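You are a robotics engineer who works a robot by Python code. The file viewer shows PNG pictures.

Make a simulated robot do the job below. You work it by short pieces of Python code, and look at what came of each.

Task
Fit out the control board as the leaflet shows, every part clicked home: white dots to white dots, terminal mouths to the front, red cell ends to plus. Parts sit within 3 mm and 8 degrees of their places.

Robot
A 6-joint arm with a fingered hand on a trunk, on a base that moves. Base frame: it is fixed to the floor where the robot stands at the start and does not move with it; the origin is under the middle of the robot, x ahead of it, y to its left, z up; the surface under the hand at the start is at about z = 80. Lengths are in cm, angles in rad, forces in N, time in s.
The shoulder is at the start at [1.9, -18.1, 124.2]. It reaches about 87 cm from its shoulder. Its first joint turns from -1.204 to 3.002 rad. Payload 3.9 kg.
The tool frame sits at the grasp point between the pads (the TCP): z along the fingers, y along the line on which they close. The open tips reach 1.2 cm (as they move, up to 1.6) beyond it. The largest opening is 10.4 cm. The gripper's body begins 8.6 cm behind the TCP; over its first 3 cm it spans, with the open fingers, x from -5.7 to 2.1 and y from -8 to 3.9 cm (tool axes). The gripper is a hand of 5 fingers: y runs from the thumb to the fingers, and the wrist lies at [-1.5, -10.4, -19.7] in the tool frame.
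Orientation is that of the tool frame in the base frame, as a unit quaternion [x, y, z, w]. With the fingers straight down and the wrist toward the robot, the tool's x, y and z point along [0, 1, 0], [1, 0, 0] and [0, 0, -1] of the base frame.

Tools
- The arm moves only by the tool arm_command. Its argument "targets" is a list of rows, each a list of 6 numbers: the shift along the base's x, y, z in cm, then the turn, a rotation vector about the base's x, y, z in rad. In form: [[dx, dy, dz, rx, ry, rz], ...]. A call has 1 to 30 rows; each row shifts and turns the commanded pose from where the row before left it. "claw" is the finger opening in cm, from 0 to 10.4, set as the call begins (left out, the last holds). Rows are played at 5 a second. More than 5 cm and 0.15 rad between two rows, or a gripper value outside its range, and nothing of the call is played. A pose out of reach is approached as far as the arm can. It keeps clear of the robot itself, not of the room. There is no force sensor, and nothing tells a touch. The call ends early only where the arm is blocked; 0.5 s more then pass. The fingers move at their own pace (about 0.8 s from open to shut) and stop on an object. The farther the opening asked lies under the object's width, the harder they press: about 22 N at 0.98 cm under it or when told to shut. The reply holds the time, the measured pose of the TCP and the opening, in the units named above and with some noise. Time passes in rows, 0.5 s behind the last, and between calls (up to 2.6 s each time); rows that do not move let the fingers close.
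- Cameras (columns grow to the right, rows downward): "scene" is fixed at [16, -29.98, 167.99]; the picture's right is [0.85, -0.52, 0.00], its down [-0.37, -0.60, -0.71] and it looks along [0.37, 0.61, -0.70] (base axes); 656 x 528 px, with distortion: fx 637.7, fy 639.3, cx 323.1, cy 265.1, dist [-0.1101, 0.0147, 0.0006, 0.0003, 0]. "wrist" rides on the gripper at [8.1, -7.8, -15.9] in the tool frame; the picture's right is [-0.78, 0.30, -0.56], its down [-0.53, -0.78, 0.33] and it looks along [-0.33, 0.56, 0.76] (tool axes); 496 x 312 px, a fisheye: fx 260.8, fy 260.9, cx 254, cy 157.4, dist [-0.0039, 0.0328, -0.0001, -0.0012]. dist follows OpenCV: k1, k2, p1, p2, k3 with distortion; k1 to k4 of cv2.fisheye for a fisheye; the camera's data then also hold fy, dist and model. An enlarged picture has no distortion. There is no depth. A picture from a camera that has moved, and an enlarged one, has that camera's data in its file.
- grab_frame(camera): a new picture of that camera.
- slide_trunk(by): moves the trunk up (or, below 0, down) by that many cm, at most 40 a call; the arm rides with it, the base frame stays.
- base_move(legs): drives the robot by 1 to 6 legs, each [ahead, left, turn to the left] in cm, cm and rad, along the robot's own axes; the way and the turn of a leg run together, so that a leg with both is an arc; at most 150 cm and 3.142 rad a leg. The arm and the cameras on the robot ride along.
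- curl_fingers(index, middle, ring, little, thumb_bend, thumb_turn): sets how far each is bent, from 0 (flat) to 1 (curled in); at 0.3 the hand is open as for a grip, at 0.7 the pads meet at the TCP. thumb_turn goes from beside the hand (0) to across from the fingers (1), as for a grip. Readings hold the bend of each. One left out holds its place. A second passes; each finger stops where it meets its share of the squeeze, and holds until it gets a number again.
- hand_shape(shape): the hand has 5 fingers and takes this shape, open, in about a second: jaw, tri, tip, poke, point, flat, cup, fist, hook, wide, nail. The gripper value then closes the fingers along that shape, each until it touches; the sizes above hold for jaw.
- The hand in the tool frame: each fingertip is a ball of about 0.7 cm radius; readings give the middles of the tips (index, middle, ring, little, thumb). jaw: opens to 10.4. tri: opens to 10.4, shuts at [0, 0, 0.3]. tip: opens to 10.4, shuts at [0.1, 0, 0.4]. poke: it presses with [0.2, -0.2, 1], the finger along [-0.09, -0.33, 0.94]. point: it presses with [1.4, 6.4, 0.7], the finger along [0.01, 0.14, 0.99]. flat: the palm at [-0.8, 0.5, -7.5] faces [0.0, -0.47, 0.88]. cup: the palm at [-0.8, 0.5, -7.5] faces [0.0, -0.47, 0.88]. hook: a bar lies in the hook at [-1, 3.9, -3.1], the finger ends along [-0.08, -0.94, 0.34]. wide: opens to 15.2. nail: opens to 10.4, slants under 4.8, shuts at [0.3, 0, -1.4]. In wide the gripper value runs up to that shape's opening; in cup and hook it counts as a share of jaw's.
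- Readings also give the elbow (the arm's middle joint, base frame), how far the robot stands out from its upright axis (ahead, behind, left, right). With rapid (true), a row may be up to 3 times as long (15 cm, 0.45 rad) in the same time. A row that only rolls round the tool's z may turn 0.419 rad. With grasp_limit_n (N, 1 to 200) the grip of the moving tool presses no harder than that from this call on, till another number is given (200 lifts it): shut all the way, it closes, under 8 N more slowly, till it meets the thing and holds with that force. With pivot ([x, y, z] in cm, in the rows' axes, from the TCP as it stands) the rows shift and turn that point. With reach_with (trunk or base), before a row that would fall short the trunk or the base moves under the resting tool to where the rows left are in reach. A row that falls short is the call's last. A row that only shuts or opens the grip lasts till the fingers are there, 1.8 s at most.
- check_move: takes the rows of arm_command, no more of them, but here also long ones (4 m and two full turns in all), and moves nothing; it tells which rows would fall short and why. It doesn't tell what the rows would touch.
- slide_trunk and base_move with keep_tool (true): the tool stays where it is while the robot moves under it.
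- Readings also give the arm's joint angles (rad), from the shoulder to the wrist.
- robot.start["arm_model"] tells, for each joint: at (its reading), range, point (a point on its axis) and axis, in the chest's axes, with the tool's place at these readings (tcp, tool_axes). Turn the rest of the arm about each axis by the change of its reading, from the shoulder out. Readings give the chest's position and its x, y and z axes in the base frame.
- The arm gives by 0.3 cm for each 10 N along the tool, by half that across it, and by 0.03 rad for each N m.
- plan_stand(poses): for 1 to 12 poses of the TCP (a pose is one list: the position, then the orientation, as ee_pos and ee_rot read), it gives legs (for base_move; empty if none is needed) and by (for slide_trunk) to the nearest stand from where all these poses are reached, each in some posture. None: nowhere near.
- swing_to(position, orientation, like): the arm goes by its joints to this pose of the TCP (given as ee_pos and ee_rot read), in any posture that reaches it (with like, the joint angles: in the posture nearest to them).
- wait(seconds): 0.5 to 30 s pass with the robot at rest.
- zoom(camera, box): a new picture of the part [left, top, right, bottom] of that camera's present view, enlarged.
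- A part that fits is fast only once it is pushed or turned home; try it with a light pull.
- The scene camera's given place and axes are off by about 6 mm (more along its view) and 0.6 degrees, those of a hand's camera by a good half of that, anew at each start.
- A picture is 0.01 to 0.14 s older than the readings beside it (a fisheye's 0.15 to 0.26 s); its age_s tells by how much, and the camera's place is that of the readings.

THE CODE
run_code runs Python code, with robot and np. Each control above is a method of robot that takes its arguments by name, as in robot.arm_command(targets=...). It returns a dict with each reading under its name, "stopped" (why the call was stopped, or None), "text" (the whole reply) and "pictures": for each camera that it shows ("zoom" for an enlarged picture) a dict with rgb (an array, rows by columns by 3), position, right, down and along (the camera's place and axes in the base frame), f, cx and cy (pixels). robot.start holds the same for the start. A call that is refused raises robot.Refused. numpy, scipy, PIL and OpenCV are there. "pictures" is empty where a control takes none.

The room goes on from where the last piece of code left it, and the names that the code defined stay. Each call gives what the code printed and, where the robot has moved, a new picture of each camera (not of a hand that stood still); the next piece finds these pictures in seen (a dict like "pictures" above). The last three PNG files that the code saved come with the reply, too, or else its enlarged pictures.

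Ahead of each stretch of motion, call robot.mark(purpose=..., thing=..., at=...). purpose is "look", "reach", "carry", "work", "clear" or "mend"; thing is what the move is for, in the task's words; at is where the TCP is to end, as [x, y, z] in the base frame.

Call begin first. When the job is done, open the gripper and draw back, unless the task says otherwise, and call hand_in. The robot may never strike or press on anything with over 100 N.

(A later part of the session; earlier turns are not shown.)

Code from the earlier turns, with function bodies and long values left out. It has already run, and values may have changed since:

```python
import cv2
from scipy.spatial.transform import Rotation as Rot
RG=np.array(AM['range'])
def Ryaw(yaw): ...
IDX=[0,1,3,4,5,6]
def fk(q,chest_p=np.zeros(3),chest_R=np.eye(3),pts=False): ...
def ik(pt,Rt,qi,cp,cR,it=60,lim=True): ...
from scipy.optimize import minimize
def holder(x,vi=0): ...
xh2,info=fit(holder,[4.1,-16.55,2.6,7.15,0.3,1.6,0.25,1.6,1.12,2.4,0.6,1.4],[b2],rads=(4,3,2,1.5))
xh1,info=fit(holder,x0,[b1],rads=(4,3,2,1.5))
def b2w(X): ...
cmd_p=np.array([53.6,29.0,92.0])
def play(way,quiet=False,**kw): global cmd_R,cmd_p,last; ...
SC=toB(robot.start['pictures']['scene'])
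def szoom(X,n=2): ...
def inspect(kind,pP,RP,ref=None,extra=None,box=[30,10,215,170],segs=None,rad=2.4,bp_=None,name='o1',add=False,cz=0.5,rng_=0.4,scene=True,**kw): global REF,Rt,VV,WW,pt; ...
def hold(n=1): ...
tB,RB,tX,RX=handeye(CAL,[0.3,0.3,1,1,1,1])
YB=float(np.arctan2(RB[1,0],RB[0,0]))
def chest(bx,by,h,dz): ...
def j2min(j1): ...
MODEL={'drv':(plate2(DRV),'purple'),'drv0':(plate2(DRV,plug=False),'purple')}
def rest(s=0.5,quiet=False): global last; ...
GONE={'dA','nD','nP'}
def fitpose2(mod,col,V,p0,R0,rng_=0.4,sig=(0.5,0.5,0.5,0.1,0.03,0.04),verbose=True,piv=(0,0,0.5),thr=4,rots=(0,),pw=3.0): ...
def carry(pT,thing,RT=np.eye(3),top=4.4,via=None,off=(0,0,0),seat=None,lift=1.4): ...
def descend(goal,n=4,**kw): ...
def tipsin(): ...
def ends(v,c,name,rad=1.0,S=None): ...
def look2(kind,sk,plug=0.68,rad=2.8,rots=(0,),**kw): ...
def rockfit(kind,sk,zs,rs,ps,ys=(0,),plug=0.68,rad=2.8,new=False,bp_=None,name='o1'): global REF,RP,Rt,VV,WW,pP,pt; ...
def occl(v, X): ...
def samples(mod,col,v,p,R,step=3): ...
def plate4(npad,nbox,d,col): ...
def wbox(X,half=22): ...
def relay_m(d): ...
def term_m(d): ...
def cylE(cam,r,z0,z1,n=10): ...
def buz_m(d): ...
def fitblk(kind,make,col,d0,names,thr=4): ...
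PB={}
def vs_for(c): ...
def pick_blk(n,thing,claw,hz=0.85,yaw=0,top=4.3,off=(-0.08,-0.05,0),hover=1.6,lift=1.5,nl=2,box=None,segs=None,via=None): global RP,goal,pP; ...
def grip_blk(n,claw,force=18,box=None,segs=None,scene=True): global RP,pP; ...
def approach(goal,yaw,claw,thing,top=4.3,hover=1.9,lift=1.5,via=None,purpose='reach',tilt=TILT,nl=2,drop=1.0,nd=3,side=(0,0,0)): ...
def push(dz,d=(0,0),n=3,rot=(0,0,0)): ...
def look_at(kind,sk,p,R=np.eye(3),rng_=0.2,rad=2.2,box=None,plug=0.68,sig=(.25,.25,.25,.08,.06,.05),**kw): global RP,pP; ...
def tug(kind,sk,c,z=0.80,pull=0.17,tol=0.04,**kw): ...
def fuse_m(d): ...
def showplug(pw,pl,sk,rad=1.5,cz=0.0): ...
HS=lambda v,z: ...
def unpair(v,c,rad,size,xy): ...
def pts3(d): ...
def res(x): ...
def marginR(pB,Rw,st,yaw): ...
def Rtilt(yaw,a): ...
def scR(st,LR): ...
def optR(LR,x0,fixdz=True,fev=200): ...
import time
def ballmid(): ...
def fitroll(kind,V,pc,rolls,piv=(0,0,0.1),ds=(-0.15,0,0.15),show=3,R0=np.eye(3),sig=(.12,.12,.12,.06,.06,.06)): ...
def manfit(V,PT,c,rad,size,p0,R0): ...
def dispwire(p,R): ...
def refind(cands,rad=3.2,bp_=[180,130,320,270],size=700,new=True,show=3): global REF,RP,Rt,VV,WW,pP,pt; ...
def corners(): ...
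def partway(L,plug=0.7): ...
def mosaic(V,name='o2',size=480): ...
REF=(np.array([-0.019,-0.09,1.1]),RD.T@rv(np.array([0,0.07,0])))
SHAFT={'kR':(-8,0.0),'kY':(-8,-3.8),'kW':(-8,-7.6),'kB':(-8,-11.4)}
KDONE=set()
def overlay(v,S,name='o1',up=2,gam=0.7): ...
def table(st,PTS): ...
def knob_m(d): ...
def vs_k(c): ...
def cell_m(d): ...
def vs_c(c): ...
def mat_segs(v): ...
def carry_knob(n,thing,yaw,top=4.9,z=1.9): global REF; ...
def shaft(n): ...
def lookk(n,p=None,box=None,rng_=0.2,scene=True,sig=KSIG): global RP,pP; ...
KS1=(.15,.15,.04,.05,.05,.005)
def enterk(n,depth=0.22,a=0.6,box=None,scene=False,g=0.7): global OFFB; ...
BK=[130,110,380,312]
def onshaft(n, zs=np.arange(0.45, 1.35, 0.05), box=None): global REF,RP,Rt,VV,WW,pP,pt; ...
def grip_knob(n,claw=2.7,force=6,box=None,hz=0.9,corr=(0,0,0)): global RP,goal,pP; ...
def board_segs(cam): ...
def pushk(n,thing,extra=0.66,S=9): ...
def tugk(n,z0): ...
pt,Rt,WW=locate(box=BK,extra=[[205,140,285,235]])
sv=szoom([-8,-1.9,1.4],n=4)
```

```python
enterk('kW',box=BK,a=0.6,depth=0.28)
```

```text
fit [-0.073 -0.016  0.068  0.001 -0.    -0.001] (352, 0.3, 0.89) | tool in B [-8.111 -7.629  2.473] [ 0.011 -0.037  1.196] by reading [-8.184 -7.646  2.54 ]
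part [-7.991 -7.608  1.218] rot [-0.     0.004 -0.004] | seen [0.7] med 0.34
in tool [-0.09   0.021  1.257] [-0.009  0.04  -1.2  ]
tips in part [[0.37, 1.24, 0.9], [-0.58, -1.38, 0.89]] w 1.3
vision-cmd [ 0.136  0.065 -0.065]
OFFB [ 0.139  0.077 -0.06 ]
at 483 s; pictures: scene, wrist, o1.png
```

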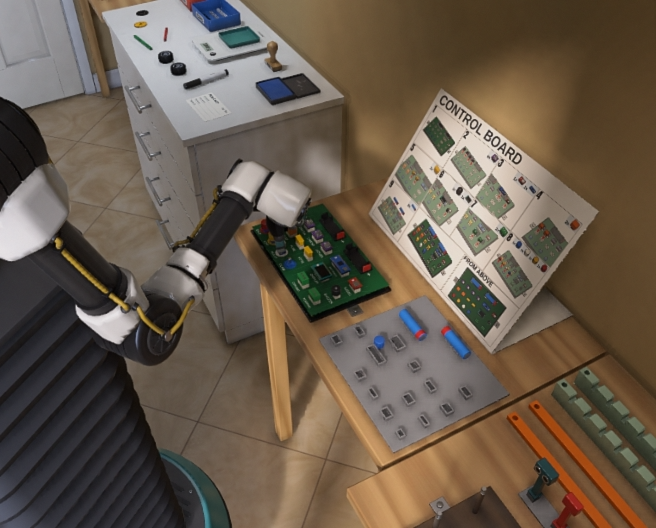

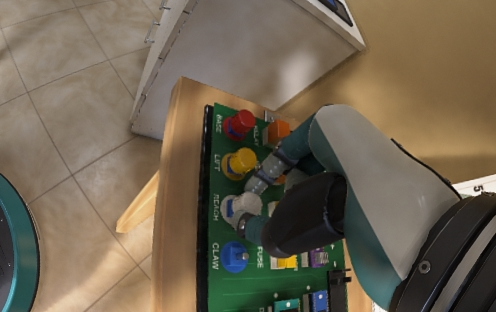

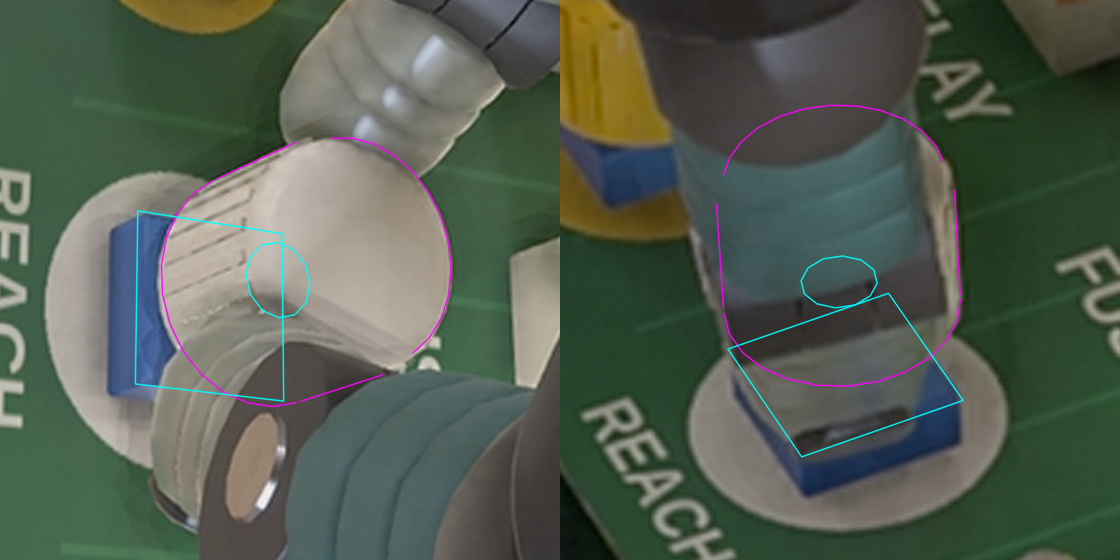

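```python
z0=REF[0][2]; pushk('kW','white knob',extra=0.78,S=10)
```

```text
fit [-0.085 -0.046 -0.034 -0.001  0.     0.003] (329, 0.34, 0.86) | tool in B [-8.076 -7.638  1.664] [ 0.011 -0.043  1.196] by reading [-8.161 -7.684  1.63 ]
part [-7.996 -7.609  0.693] rot [ 0.002  0.001 -0.   ] | seen [0.76] med 0.49
tips in part [[0.19, 1.28, 0.69], [-0.67, -1.21, 0.65]] w 1.23
vision-cmd [0.2   0.068 0.404]
at 485 s; pictures: scene, wrist, o1.png
```

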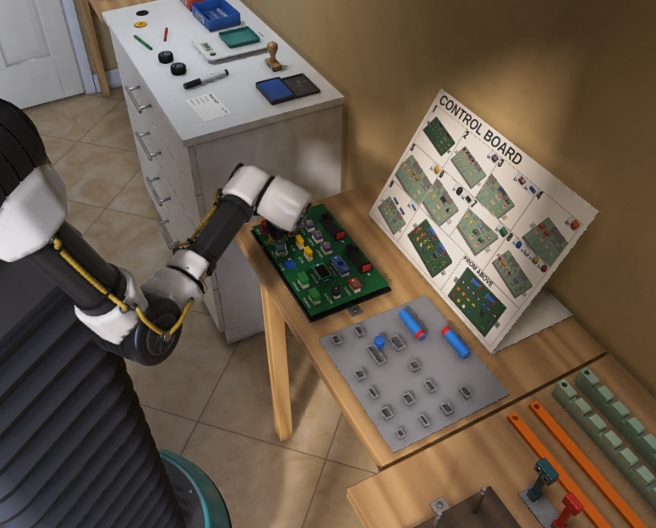

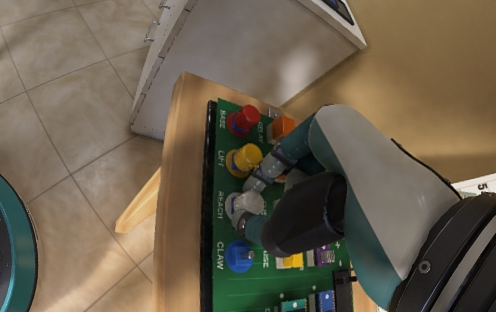

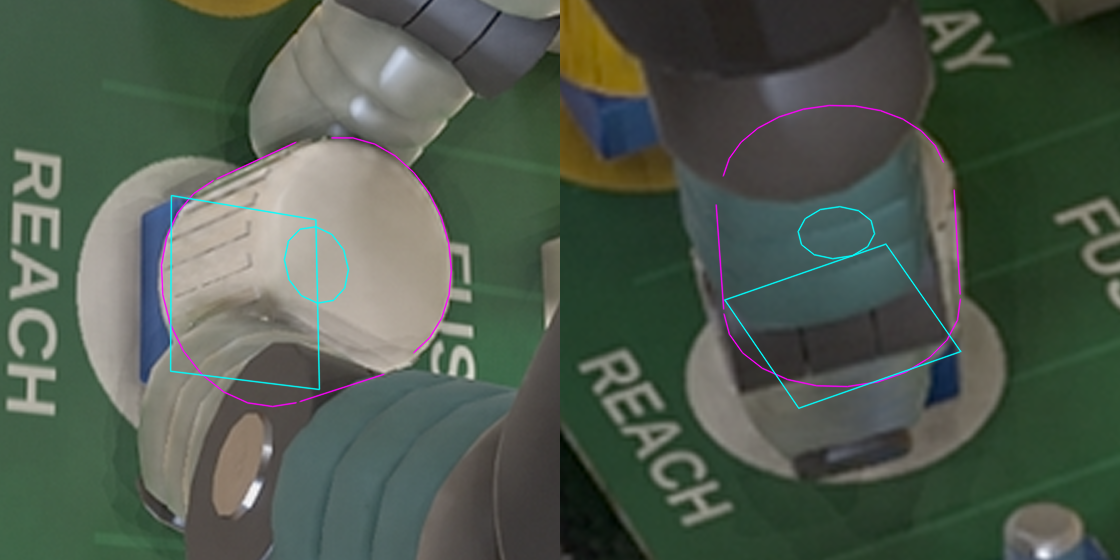

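```python
tugk('kW',z0)
```

```text
fit [-0.216 -0.018  0.065 -0.     0.     0.001] (337, 0.31, 0.88) | tool in B [-8.087 -7.648  2.045] [ 0.011 -0.035  1.196] by reading [-8.303 -7.665  2.11 ]
part [-8.003 -7.597  0.76 ] rot [0.001 0.002 0.   ] | seen [0.78] med 0.45
tips in part [[0.26, 1.38, 0.9], [-0.68, -1.23, 0.97]] w 1.11
vision-cmd [ 0.169  0.039 -0.233]
at 486 s; pictures: scene, wrist, o1.png
```

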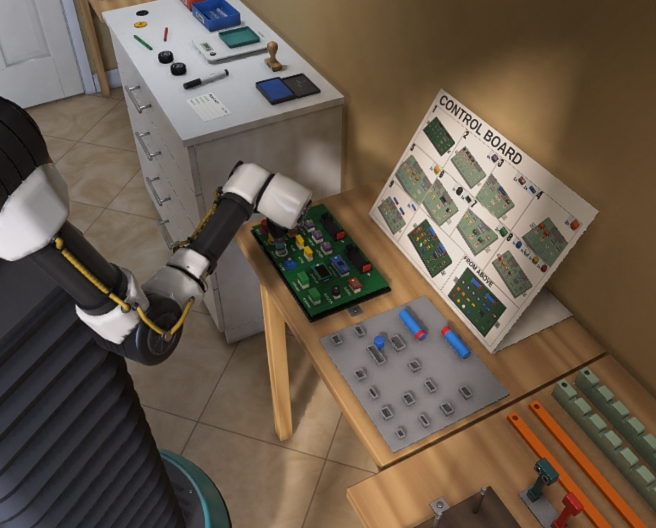

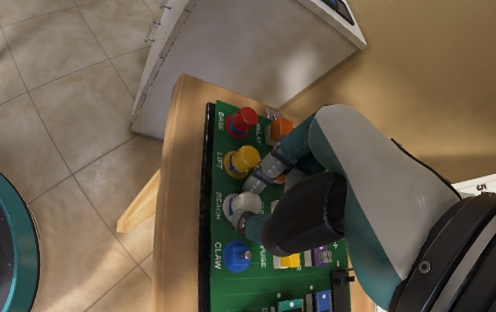

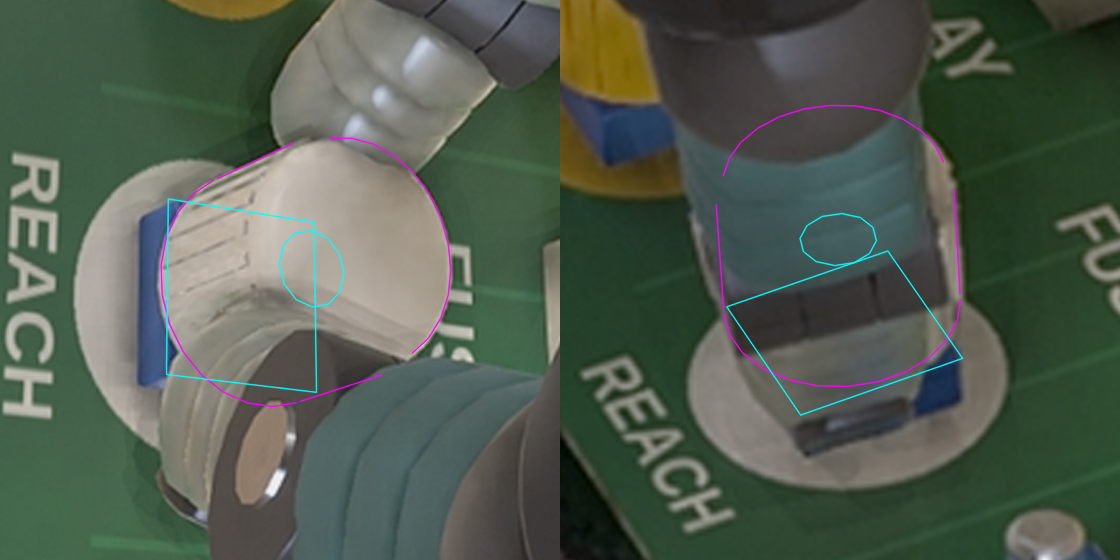

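```python
KDONE.add('kW')
goal=pick_blk('kB','blue knob',2.7,hz=0.9,yaw=1.6,top=5.0,lift=1.7,off=(0.08,0.0,0.2),box=[90,90,330,312])
```

```text
t 490.8 ee [59.88 24.58 83.82] ee-cmd [0.023 0.081 0.149] [ 0.001 -0.001 -0.002] w 2.7 tips [0.06, 2.12, 0.29] [-0.01, -2.17, 0.31]
fit [ 0.087  0.03   0.029 -0.003 -0.004  0.001] (746, 0.22, 0.94) | tool in B [ -2.299 -35.499   2.101] [ 0.033 -0.028  1.596] by reading [ -2.211 -35.469   2.129]
part [ -2.308 -35.537  -1.057] rot [-0.003  0.004 -0.   ] | seen [0.72, 0.72] med 0.59
in tool [ 0.003 -0.161  3.154] [-0.032  0.034 -1.596]
tips in part [[-0.12, 2.16, 2.96], [0.06, -2.13, 2.76]] w 2.7
vision-cmd [-0.071  0.053  0.121]
at 491 s; pictures: scene, wrist, o1.png
```

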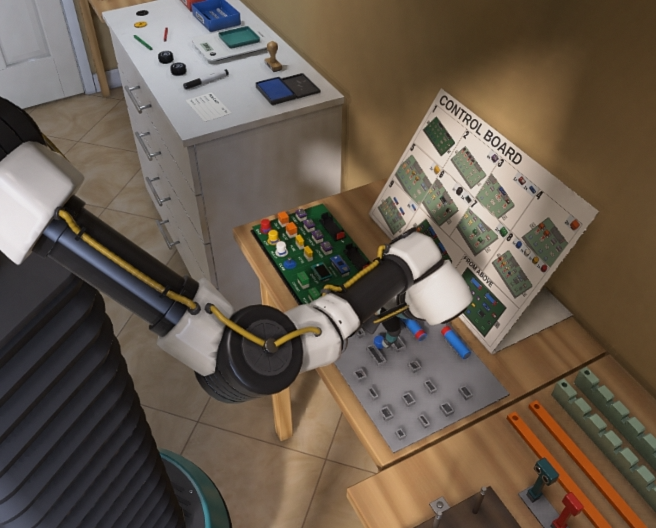

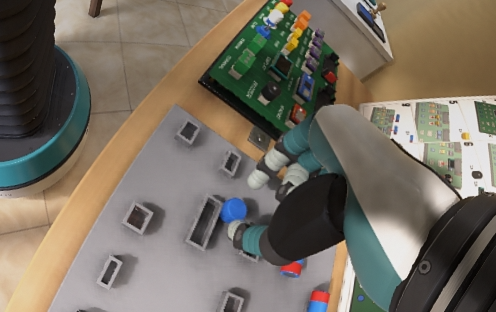

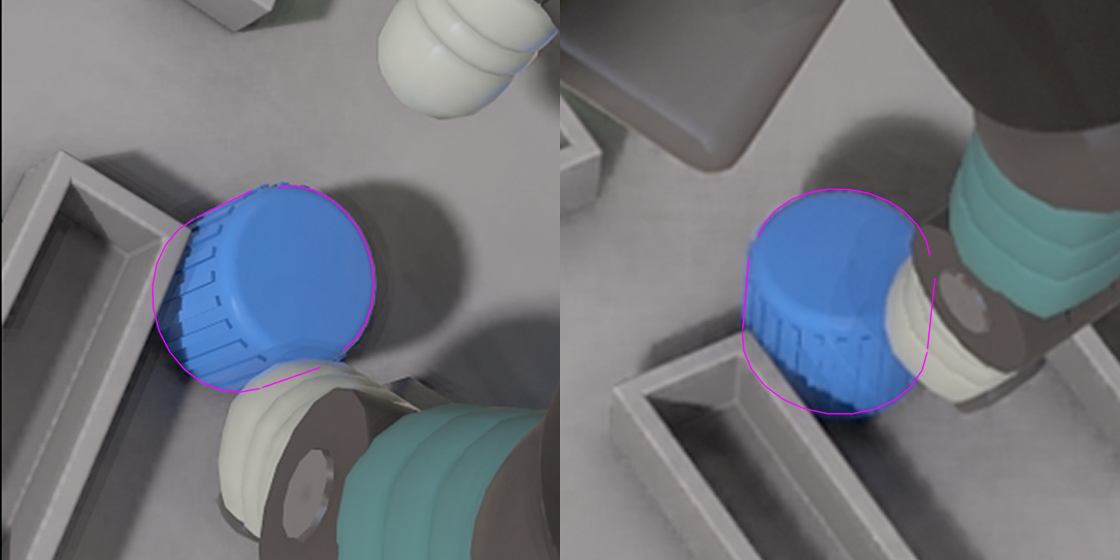

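```python
grip_knob('kB',box=[90,90,330,312],corr=(0.0,-0.04,0.05))
```

```text
t 493.8 ee [59.81 24.55 81.8 ] ee-cmd [-0.058  0.014 -0.048] [ 0.001 -0.001 -0.002] w 1.4 tips [0.11, 1.31, 0.42] [-0.04, -1.61, 0.3]
fit [ 0.002  0.002 -0.091 -0.004 -0.002  0.001] (701, 0.2, 0.96) | tool in B [ -2.28  -35.507   0.2  ] [ 0.032 -0.031  1.596] by reading [ -2.278 -35.505   0.109]
part [ -2.289 -35.58   -1.052] rot [-0.     0.001 -0.   ] | seen [0.71, 0.54] med 0.52
in tool [ 0.011 -0.123  1.249] [-0.031  0.032 -1.596]
tips in part [[-0.14, 1.4, 0.88], [0.09, -1.52, 0.89]] w 1.4
vision-cmd [-0.061  0.007  0.043]
at 494 s; pictures: scene, wrist, o1.png
```

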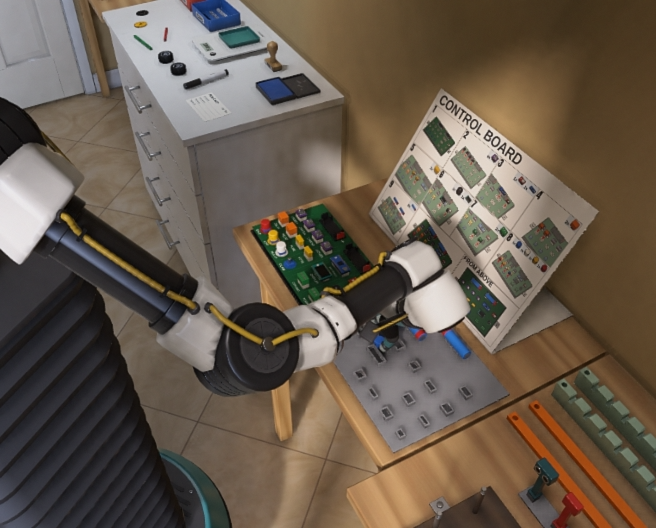

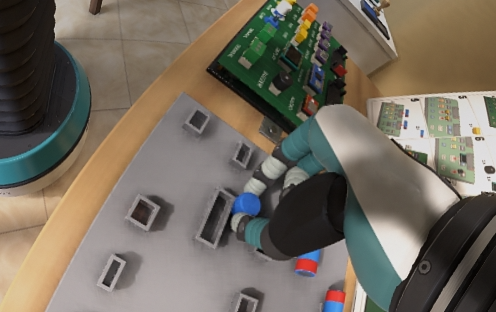

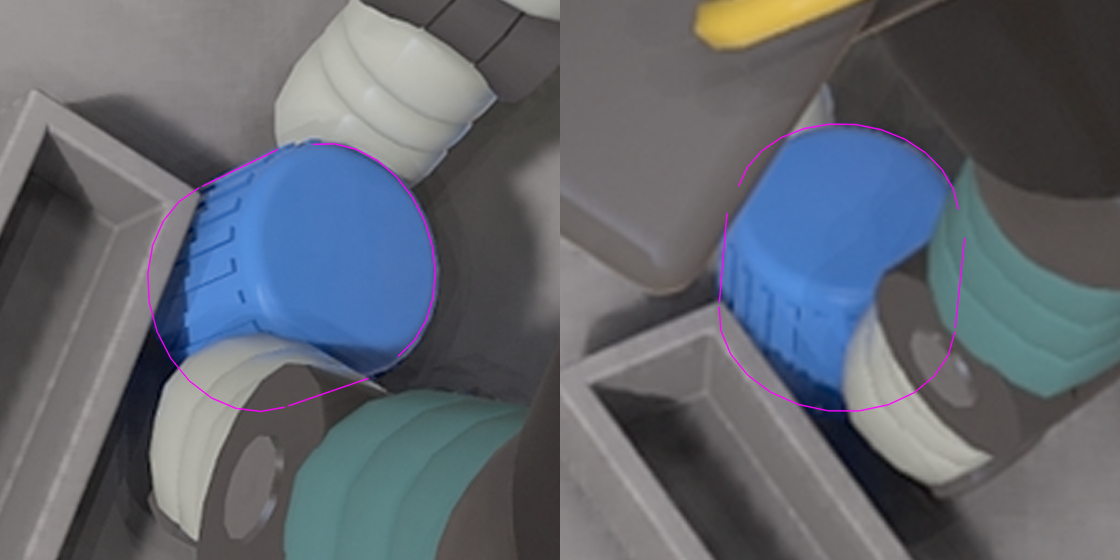

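```python
OFFB=np.array([0.1,0.1,-0.05])
carry_knob('kB','blue knob',1.25,top=5.0)
lookk('kB',box=[130,90,380,312],scene=False,rng_=0.1,sig=(.1,.1,.03,.03,.03,.005))
```

```text
t 497.6 ee [55.74 48.86 84.91] ee-cmd [-0.145 -0.134  0.009] [-0.004 -0.003  0.001] w 1.27 tips [0.11, 1.31, 0.42] [0.13, -1.49, 0.33]
fit [-0.166 -0.165  0.027 -0.001 -0.     0.001] (422, 0.28, 0.88) | tool in B [ -8.036 -11.413   3.185] [ 0.02  -0.036  1.25 ] by reading [ -8.202 -11.578   3.211]
part [ -8.127 -11.457   1.931] rot [ 0.    -0.001 -0.   ] | seen [0.88] med 0.35
in tool [ 0.078 -0.118  1.25 ] [-0.021  0.035 -1.25 ]
tips in part [[0.41, 1.34, 0.88], [-0.49, -1.32, 0.87]] w 1.27
vision-cmd [ 0.032  0.021 -0.017]
at 498 s; pictures: scene, wrist, o1.png
```

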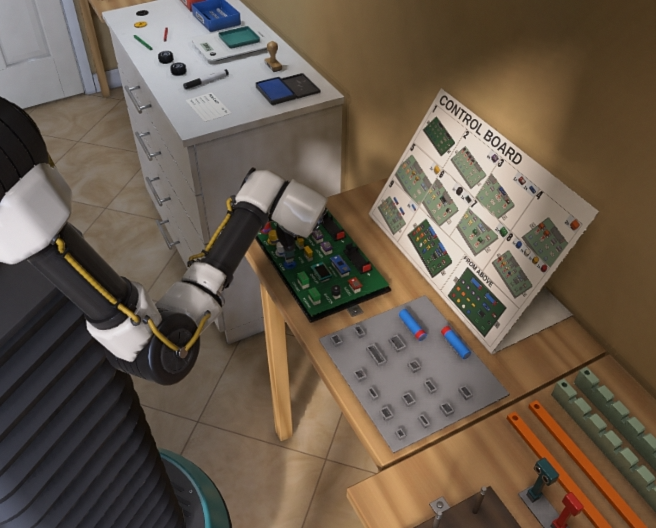

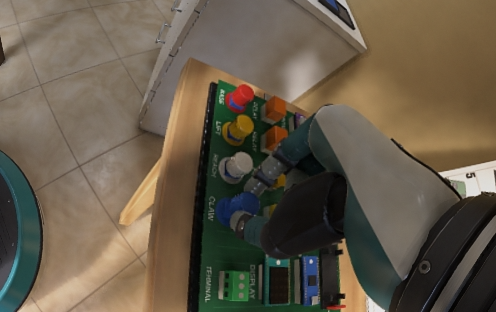

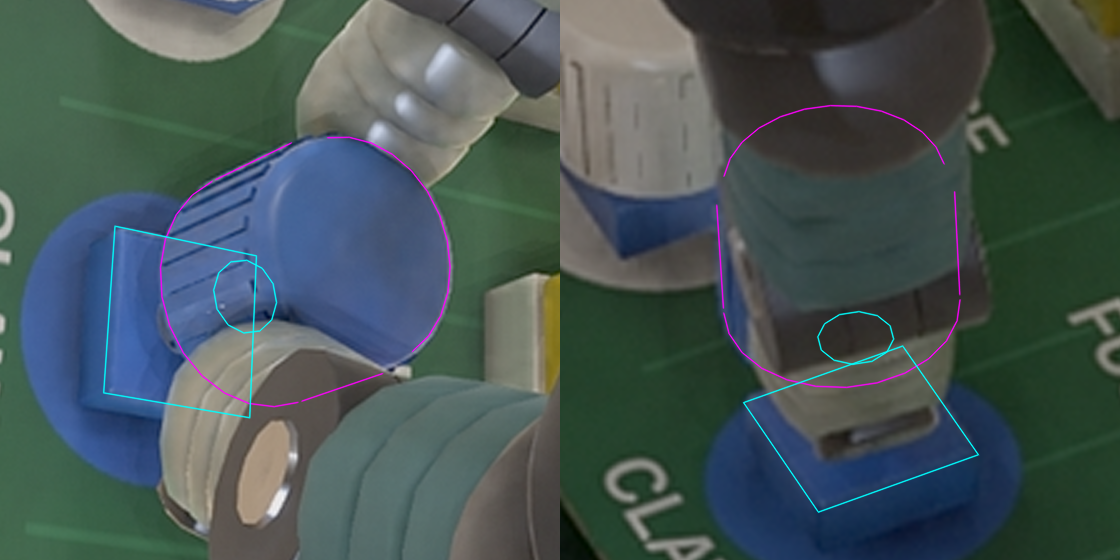

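```python
BK=[130,90,380,312]
enterk('kB',box=BK,a=0.65,depth=0.28)
```

```text
fit [-0.143 -0.012  0.017 -0.001  0.     0.   ] (426, 0.33, 0.88) | tool in B [ -7.85  -11.41    2.525] [ 0.021 -0.038  1.25 ] by reading [ -7.993 -11.422   2.541]
part [ -7.961 -11.427   1.272] rot [0.009 0.005 0.   ] | seen [0.74] med 0.27
in tool [ 0.105 -0.101  1.249] [-0.01   0.037 -1.25 ]
tips in part [[0.42, 1.32, 0.88], [-0.48, -1.33, 0.87]] w 1.26
vision-cmd [ 0.114 -0.005  0.022]
OFFB [ 0.056  0.049 -0.029]
at 499 s; pictures: scene, wrist, o1.png
```

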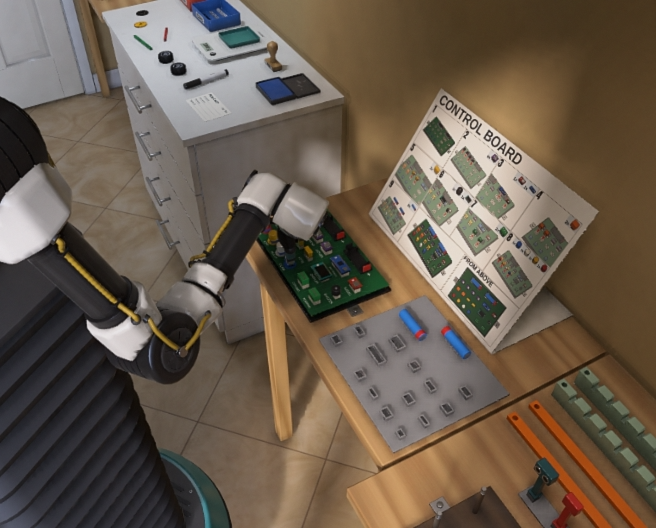

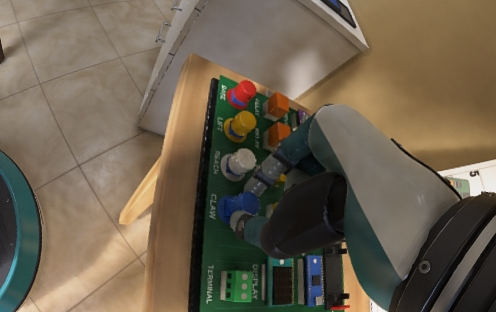

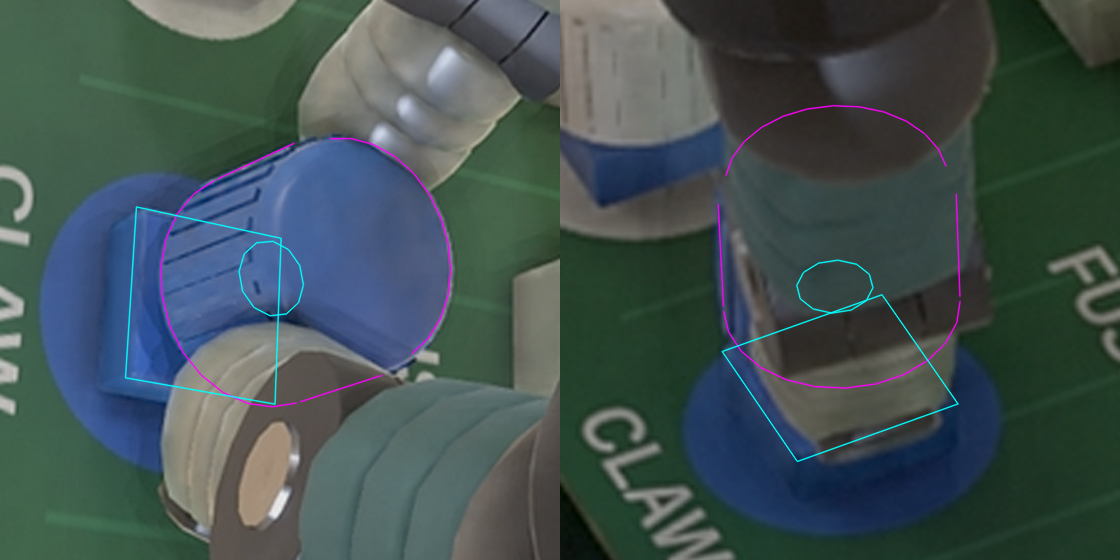

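```python
z0=REF[0][2]; pushk('kB','blue knob',extra=0.72,S=10)
```

```text
fit [-0.119  0.029  0.119  0.     0.    -0.001] (412, 0.33, 0.84) | tool in B [ -7.903 -11.343   1.543] [ 0.02  -0.043  1.25 ] by reading [ -8.022 -11.314   1.661]
part [ -7.995 -11.408   0.679] rot [0.002 0.001 0.   ] | seen [0.76] med 0.46
tips in part [[0.36, 1.31, 0.62], [-0.49, -1.29, 0.47]] w 1.39
vision-cmd [0.12  0.054 0.312]
at 501 s; pictures: scene, wrist, o1.png
```

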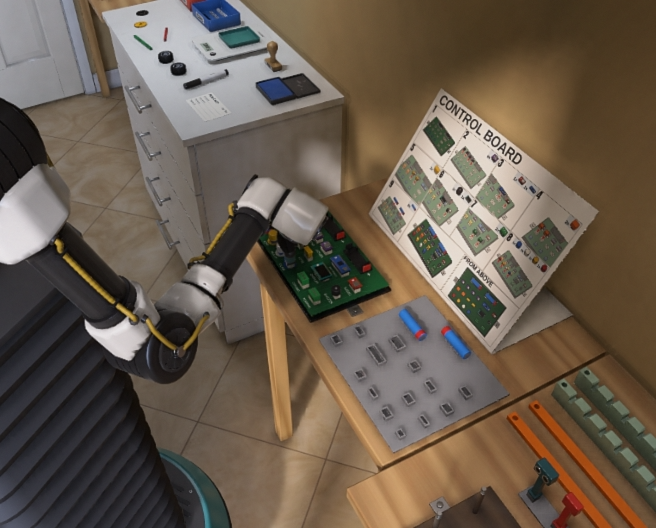

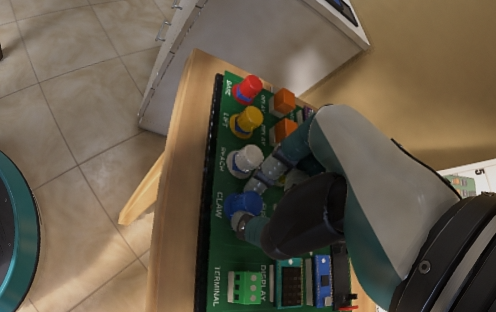

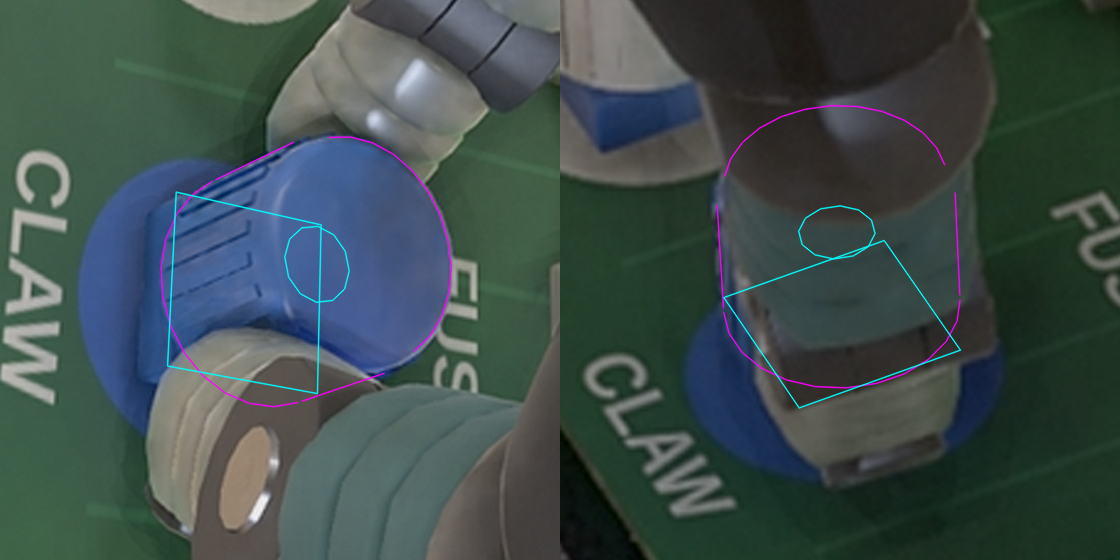

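```python
tugk('kB',z0)
```

```text
fit [-0.114 -0.09   0.109  0.    -0.     0.   ] (414, 0.32, 0.91) | tool in B [ -7.911 -11.315   1.962] [ 0.022 -0.035  1.25 ] by reading [ -8.025 -11.405   2.071]
part [ -7.997 -11.405   0.737] rot [ 0.002  0.002 -0.   ] | seen [0.74] med 0.51
tips in part [[0.35, 1.33, 0.97], [-0.31, -1.29, 0.9]] w 1.28
vision-cmd [ 0.092  0.062 -0.27 ]
at 502 s; pictures: scene, wrist, o1.png
```

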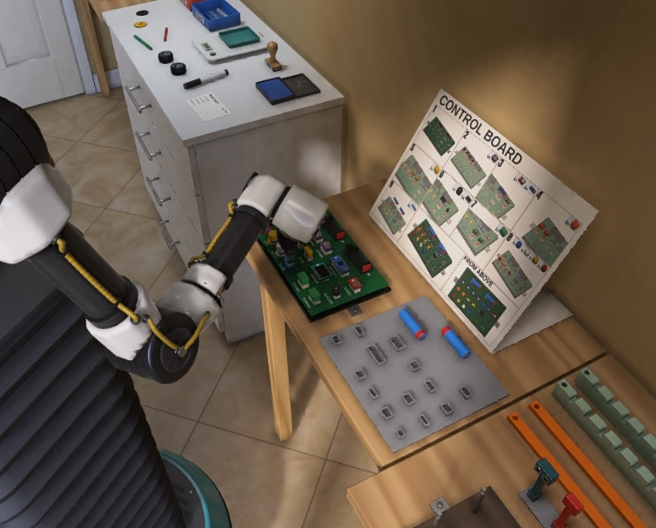

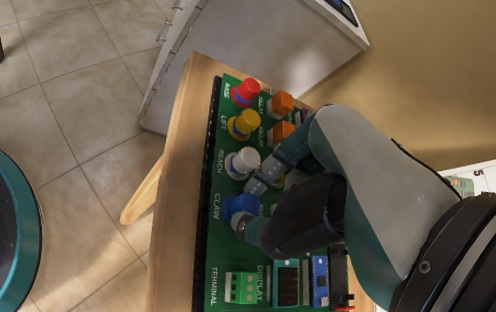

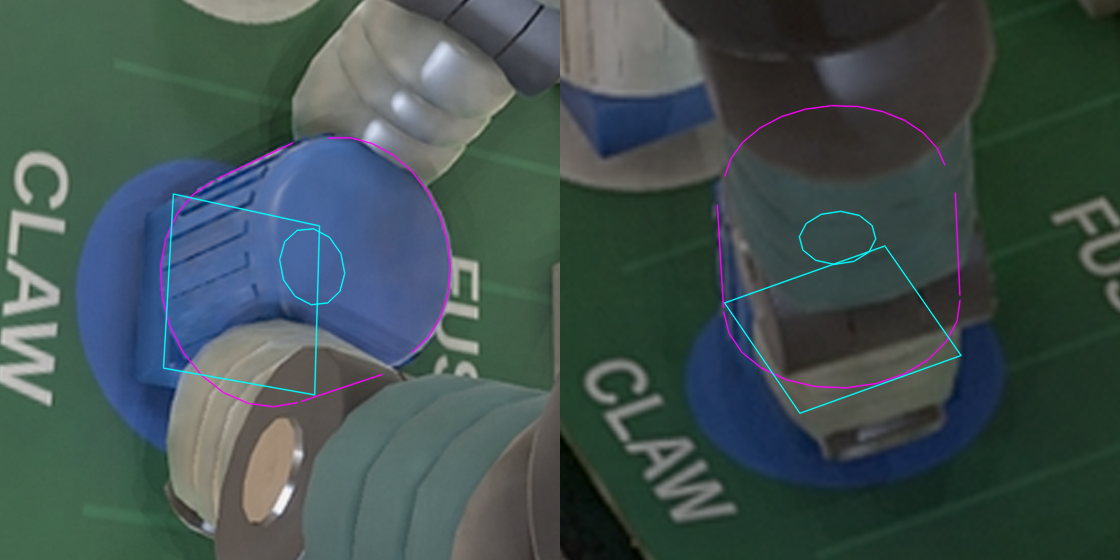

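```python
KDONE.add('kB')
def marginY(pB,yaw,a,st,nst=6):
    c,Rc=chest(*st); ptw=b2w(pB); q=np.array([0.0,0.2,0,1.7,0.0,-1.1,0.3+st[2]])
    for y in np.linspace(0,yaw,nst+1)[1:]: q,e=ik(ptw,Ryaw(YB+y),q,c,Rc,15,lim=False)
    q,e=ik(ptw,Rtilt(yaw,a),q,c,Rc,30,lim=False)
    if e>1e-3: return -e,-e,q
    p,R,P,A=fk(q,c,Rc,True); J=np.r_[np.cross(A[IDX],p-P[IDX]).T/30,A[IDX].T]
    return min(np.min((q-RG[:,0])[IDX]),np.min((RG[:,1]-q)[IDX]),q[1]-j2min(q[0])),np.linalg.svd(J,compute_uv=False)[-1],q
for st_ in[(12,45,0.6,9.5),(16,42,0.7,9.5),(16,42,0.7,0),(18,45,0.7,0),(18,40,0.9,0),(18,40,0.9,-10),(20,40,0.9,9.5)]:
    for yaw in(np.pi,-np.pi):
        m,sv,q=marginY((4.1,-16.6,1.7),yaw,0,st_); print(st_,round(yaw,2),round(m,2),round(sv,2),q.round(2))
for hh in((4.1,-16.6),(4.1,-6.2)):
    r=robot.plan_stand(poses=[list(b2w([*hh,z]))+list(Rot.from_matrix(Rtilt(np.pi,0)).as_quat()) for z in(1.7,4.5)]) if 'Rot' in globals() else None
    print(r and r['text'])
```

```text
(12, 45, 0.6, 9.5) 3.14 -0.05 -0.05 [ 0.92  0.21  0.    0.34  0.35 -1.89 -2.78]
(12, 45, 0.6, 9.5) -3.14 -0.05 -0.05 [ 0.91  0.21  0.    0.34  0.35 -1.89  3.5 ]
(16, 42, 0.7, 9.5) 3.14 -0.1 0.2 [ 0.58  0.27  0.    0.94  0.57 -2.11 -2.52]
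(16, 42, 0.7, 9.5) -3.14 -0.76 0.2 [ 0.58  0.27  0.    0.94  0.57 -2.11  3.76]
(16, 42, 0.7, 0) 3.14 -0.4 0.25 [ 0.55  0.35  0.    1.37  0.85 -2.4  -2.23]
(16, 42, 0.7, 0) -3.14 -1.05 0.25 [ 0.55  0.35  0.    1.37  0.85 -2.4   4.05]
(18, 45, 0.7, 0) 3.14 -0.4 0.26 [ 0.43  0.44  0.    1.54  1.02 -2.41 -2.13]
(18, 45, 0.7, 0) -3.14 -1.15 0.26 [ 0.43  0.44  0.    1.54  1.02 -2.41  4.16]
(18, 40, 0.9, 0) 3.14 -0.2 0.28 [ 0.27  0.68  0.    1.64  1.34 -2.2  -1.91]
(18, 40, 0.9, 0) -3.14 -1.37 0.28 [ 0.27  0.68  0.    1.64  1.34 -2.2   4.37]
(18, 40, 0.9, -10) 3.14 -0.15 0.27 [-0.86  2.49  0.    1.63  3.01 -1.13 -2.58]
(18, 40, 0.9, -10) -3.14 -1.64 0.27 [ 0.34  0.89  0.    1.82  1.72 -2.22  4.64]
(20, 40, 0.9, 9.5) 3.14 -0.09 0.29 [ 0.22  0.49  0.    1.41  1.01 -2.1  -2.17]
(20, 40, 0.9, 9.5) -3.14 -1.11 0.29 [ 0.22  0.49  0.    1.41  1.01 -2.1   4.12]
legs: [[15.0, 0.0, 0.0]]
by: -20.0
legs: [[22.5, 7.5, 0.0]]
by: -20.0
at 502 s; pictures: scene, wrist
```

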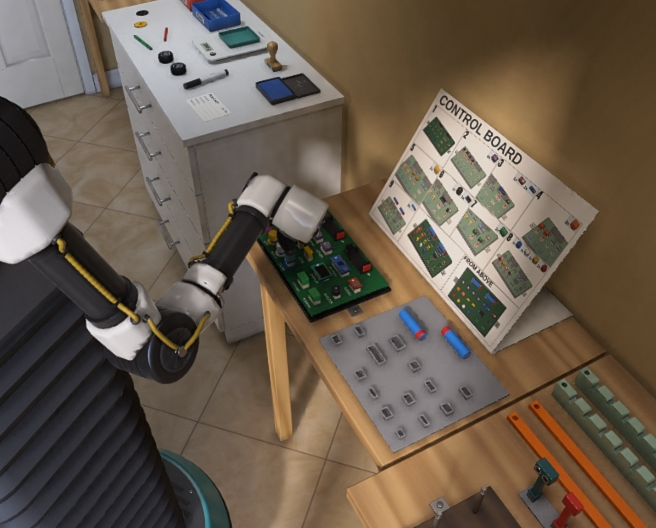

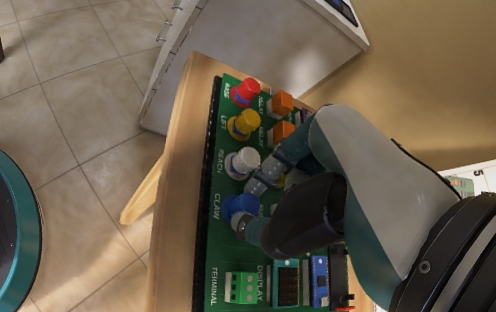

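```python
def scY(st_,LR):
    o=1
    for X,yaw,a in LR:
        m,sv,q=marginY(X,yaw,a,st_,nst=4); o=min(o,m*2,sv)
    return o
t0=time.time()
for hh in((4.1,-16.6),(4.1,-6.2)):
  for a in(0,-0.15):
    LR=[((9.29,-41.9,0.2),0,0),((*hh,1.7),np.pi,a),((*hh,4.0),np.pi,a)]
    f_=lambda v:-scY((v[0]*10,v[1]*10,v[2],9.5),LR)+max(0,v[0]-2.1)+max(0,v[1]-4.9)+max(0,3.0-v[1])
    v0=np.array([1.9,3.8,1.0])
    r=minimize(f_,v0,method='Nelder-Mead',options=dict(maxfev=90,initial_simplex=v0+np.r_[np.zeros((1,3)),np.diag([-0.3,-0.4,0.2])]))
    st_=(r.x[0]*10,r.x[1]*10,r.x[2],9.5); print(hh,a,np.round(st_,2),round(-r.fun,3))
    for X,yaw,a_ in LR: m,sv,q=marginY(X,yaw,a_,st_); print('    ',round(m,2),round(sv,2),q.round(2))
print(time.time()-t0)
def fl(px,z):
    d=np.array(SC['along'])+np.array(SC['right'])*px[0]+np.array(SC['down'])*px[1]; return SC['position']+d*(z-SC['position'][2])/d[2]
def spix(u,v,z):
    K=np.array([[637.7,0,323.1],[0,639.3,265.1],[0,0,1]]); a=cv2.undistortPoints(np.array([[[u,v]]],float),K,np.array([-0.1101,0.0147,0.0006,0.0003,0]))[0,0]
    c=robot.start['pictures']['scene']; d=np.array(c['along'])+np.array(c['right'])*a[0]+np.array(c['down'])*a[1]; P=np.array(c['position']); return (P+d*(z-P[2])/d[2]).round(1)
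print('table FL',spix(233,229,80.4),'FR',spix(381,468,80.4),'table2 corner',spix(347,491,80.4),'leg foot',spix(283,438,0),'cabinet foot',spix(227,342,0),spix(160,245,0))
```

```text
(4.1, -16.6) 0 [19.57 36.78  1.05  9.5 ] -0.002
     -0.0 -0.0 [-1.55  1.39  0.    1.74 -0.61 -0.79  2.99]
     0.05 0.28 [ 0.1   0.64  0.    1.47  1.21 -1.96 -2.05]
     0.03 0.28 [ 0.09  0.69  0.    1.54  1.29 -1.97 -1.98]
(4.1, -16.6) -0.15 [18.41 37.25  0.99  9.5 ] -0.002
     -0.0 -0.0 [-1.46  1.39  0.    1.71 -0.58 -0.72  2.89]
     0.04 0.3 [ 0.13  0.55  0.    1.53  0.99 -1.97 -2.07]
     0.01 0.3 [ 0.12  0.6   0.    1.61  1.06 -2.   -2.01]
(4.1, -6.2) 0 [18.98 30.04  1.01  9.5 ] 0.065
     0.11 0.16 [-1.04  0.98  0.    1.86 -0.28 -0.81  2.08]
     0.16 0.07 [ 0.84  0.24  0.    0.51  0.62 -1.85 -2.34]
     0.03 0.14 [ 0.76  0.25  0.    0.74  0.68 -1.97 -2.24]
(4.1, -6.2) -0.15 [18.7  31.16  0.9   9.5 ] 0.118
     0.31 0.21 [-0.84  0.87  0.    1.85 -0.17 -0.81  1.73]
     -0.2 0.14 [ 1.19  0.09  0.   -0.17  0.38 -1.44 -2.48]
     0.06 0.2 [ 0.73  0.11  0.    0.85  0.45 -1.95 -2.25]
9.3929922580719
table FL [52.3 65.  80.4] FR [47.5  4.7 80.4] table2 corner [41.2  4.3 80.4] leg foot [57.2 59.7  0. ] cabinet foot [ 58.8 101.3   0. ] [ 57.1 158.7   0. ]
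at 502 s; pictures: none, as the robot has not moved
```

```python
print(xh1,xh2)
PB['c1']=('cell',np.array([4.80,-35.11,-0.18]),np.eye(3))
gc=PB['c1'][1]+[0,0,0.05]-(RB.T@Rtilt(0,0))@np.array([0.02,-0.1,0.38])
PRE=1; approach(gc+[0.03,0.1,0.03],0,2.8,'cell',top=5.0,hover=2.1,lift=1.7)
BOXC=[170,140,330,290]
pP,RP=inspect('cell',PB['c1'][1],np.eye(3),box=[60,100,330,312],segs=mat_segs,rng_=0.1,rad=4.2,sig=(.1,.1,.03,.01,.003,.02),thr=4,cz=0,bp_=BOXC,piv=(0,0,0)); tipsin(); print('vision-cmd',pt-RB.T@(cmd_p-tB))
```

```text
[ 4.099 -6.211  2.557  7.16   0.333  1.538  0.284  1.63   1.085  2.396  0.527  1.298] [  4.085 -16.615   2.552   7.15    0.34    1.541   0.272   1.638   1.091   2.406   0.515   1.321]
t 506.8 ee [66.98 24.56 84.26] ee-cmd [-0.041  0.089  0.188] [-0.002 -0.005 -0.001] w 2.7 tips [0.15, 2.09, 0.37] [-0.01, -2.21, 0.27]
fit [ 0.002  0.097  0.077 -0.    -0.    -0.001] (559, 0.19, 0.94) | tool in B [  4.868 -35.041   2.495] [-0.001 -0.04  -0.   ] by reading [  4.869 -34.945   2.572]
part [  4.822 -35.097  -0.182] rot [-0.001  0.    -0.003] | seen [0.8, 0.74, 0.93, 0.49] med 0.35
in tool [-0.053 -0.151  2.673] [-0.     0.04  -0.003]
tips in part [[2.15, 0.21, 2.39], [-2.15, 0.04, 2.32]] w 2.7
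vision-cmd [-0.049 -0.011  0.111]
at 507 s; pictures: scene, wrist, o1.png
```

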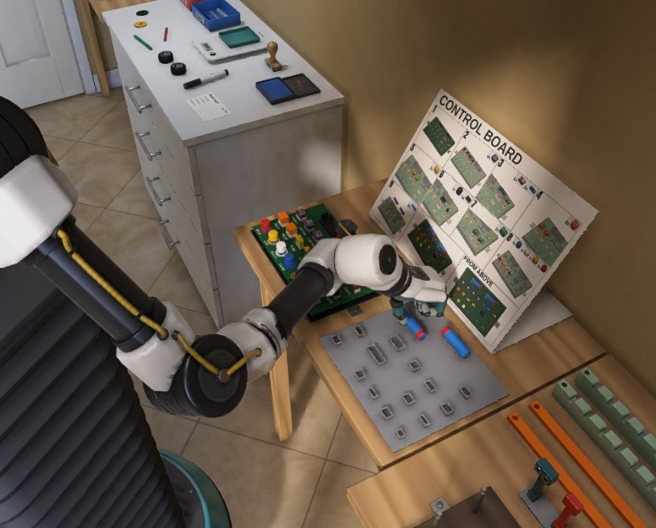

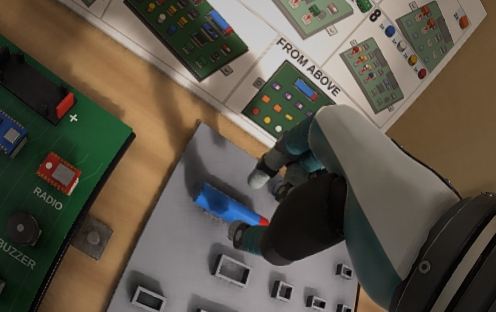

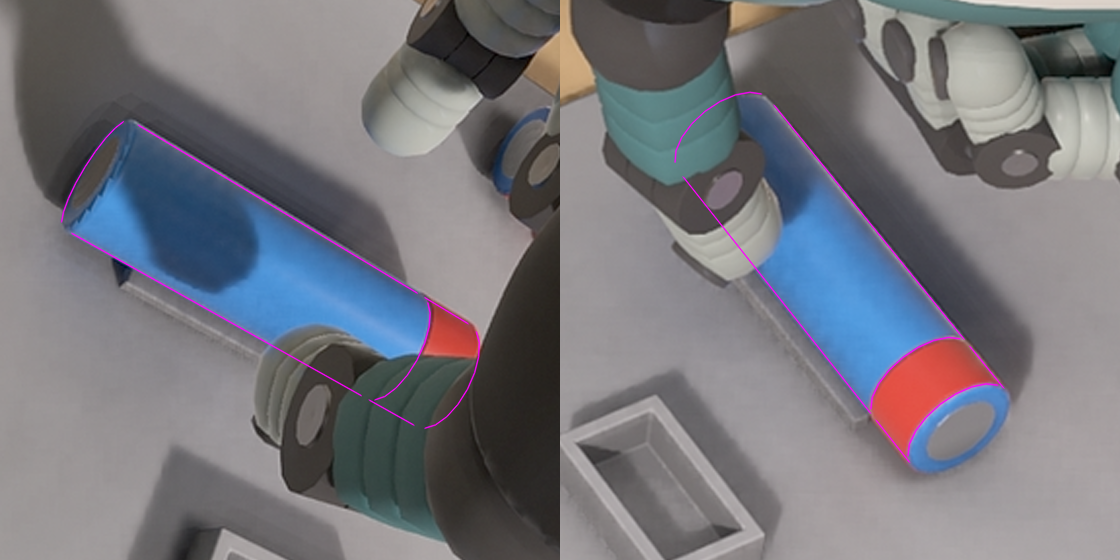

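```python
goal=pP+[0,0,0.08]-Rt@np.array([0.05,-0.08,0.36]); p=pP.copy()
descend(goal,n=4,claw=2.8,quiet=True)
play(hold(1),claw=0,grasp_limit_n=7,quiet=True); rest(); GONE.add('c1')
CSIG=(.15,.15,.12,.06,.003,.05)
pP,RP=inspect('cell',p,np.eye(3),box=[60,100,330,312],segs=mat_segs,rng_=0.1,rad=4.2,sig=CSIG,thr=4,cz=0,bp_=BOXC,piv=(0,0,0)); tipsin(); print('vision-cmd',pt-RB.T@(cmd_p-tB))
```

```text
t 509.9 ee [66.87 24.4  81.83] ee-cmd [-0.162  0.035 -0.008] [-0.002 -0.005 -0.001] w 1.31 tips [0.12, 1.32, 0.35] [-0.06, -1.52, 0.35]
fit [-0.077  0.122 -0.05  -0.    -0.    -0.001] (477, 0.16, 0.95) | tool in B [  4.85  -35.235   0.191] [-0.001 -0.04   0.   ] by reading [  4.773 -35.113   0.142]
part [  4.801 -35.073  -0.194] rot [0.003 0.    0.002] | seen [0.0, 0.62, 0.97, 0.26] med 0.35
in tool [ 0.163 -0.064  0.383] [0.004 0.04  0.001]
tips in part [[1.38, -0.04, 0.09], [-1.46, -0.22, -0.02]] w 1.31
vision-cmd [-0.087 -0.1    0.042]
at 510 s; pictures: scene, wrist, o1.png
```

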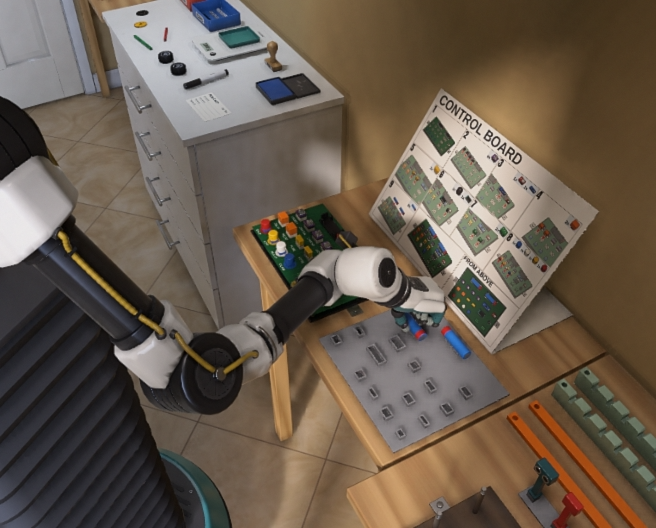

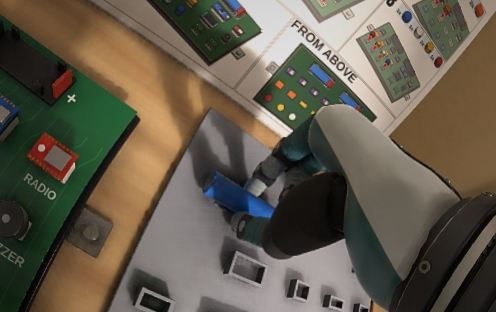

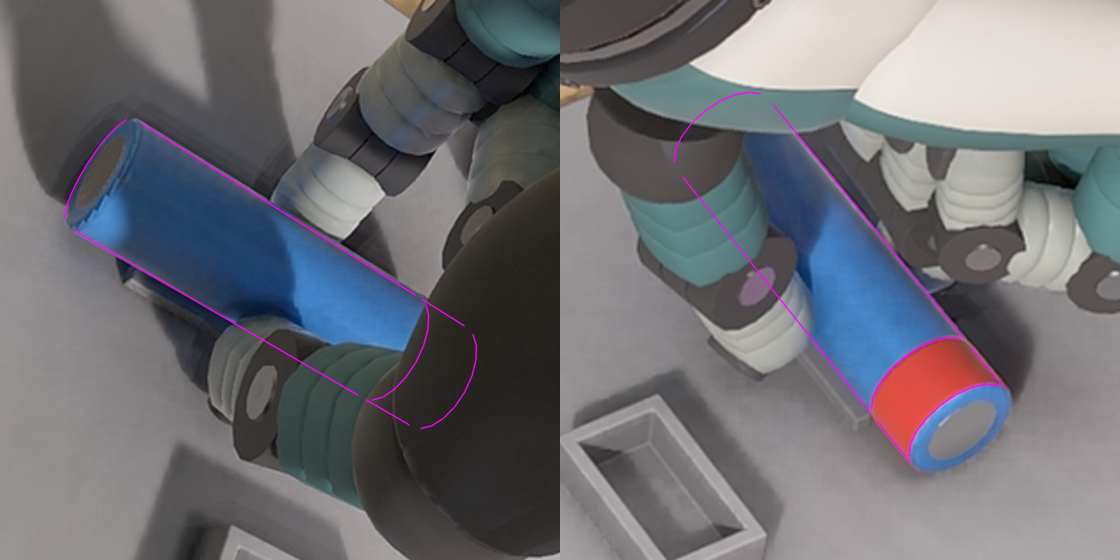

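```python
HOLD={'h1':(4.1,-6.2),'h2':(4.1,-16.6)}; XH={'h1':xh1,'h2':xh2}
OFFB=np.array([0.1,0.1,-0.03])
carry([4.1,-6.2,2.85],'cell',off=-OFFB,top=4.6,lift=1.6)
BOXH=[60,60,330,312]
def lookc(hn,p=None,box=None,rng_=0.2,sig=(.2,.2,.15,.08,.003,.05),scene=True,R=np.eye(3)):
    global pP,RP
    kw=dict(ref=REF) if p is None else {}
    pP,RP=inspect('cell',None if p is None else np.array(p,float),None if p is None else R,box=box or BOXH,extra=lambda v:holder(XH[hn]),rad=4.4,cz=-0.4,rng_=rng_,sig=sig,thr=3,bp_=BOXC,scene=scene,piv=(0,0,0),**kw); tipsin(); print('vision-cmd',pt-RB.T@(cmd_p-tB))
lookc('h1')
```

```text
t 514.0 ee [68.3  53.06 84.93] ee-cmd [-0.048  0.038 -0.032] [-0.002 -0.002  0.   ] w 1.3 tips [0.12, 1.32, 0.35] [0.18, -1.51, 0.34]
fit [-0.179  0.055  0.082  0.002 -0.003 -0.002] (357, 0.49, 0.68) | tool in B [ 4.177 -6.482  3.152] [-0.008 -0.039  0.001] by reading [ 3.998 -6.427  3.234]
part [ 4.094 -6.259  2.889] rot [-0.009  0.001 -0.002] | seen [0.0, 0.88, 0.88, 0.96] med 0.36
in tool [ 0.225 -0.093  0.257] [-0.001  0.04  -0.002]
tips in part [[1.42, -0.1, -0.04], [-1.41, -0.05, -0.14]] w 1.3
vision-cmd [ 0.128 -0.021 -0.114]
at 514 s; pictures: scene, wrist, o1.png
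```

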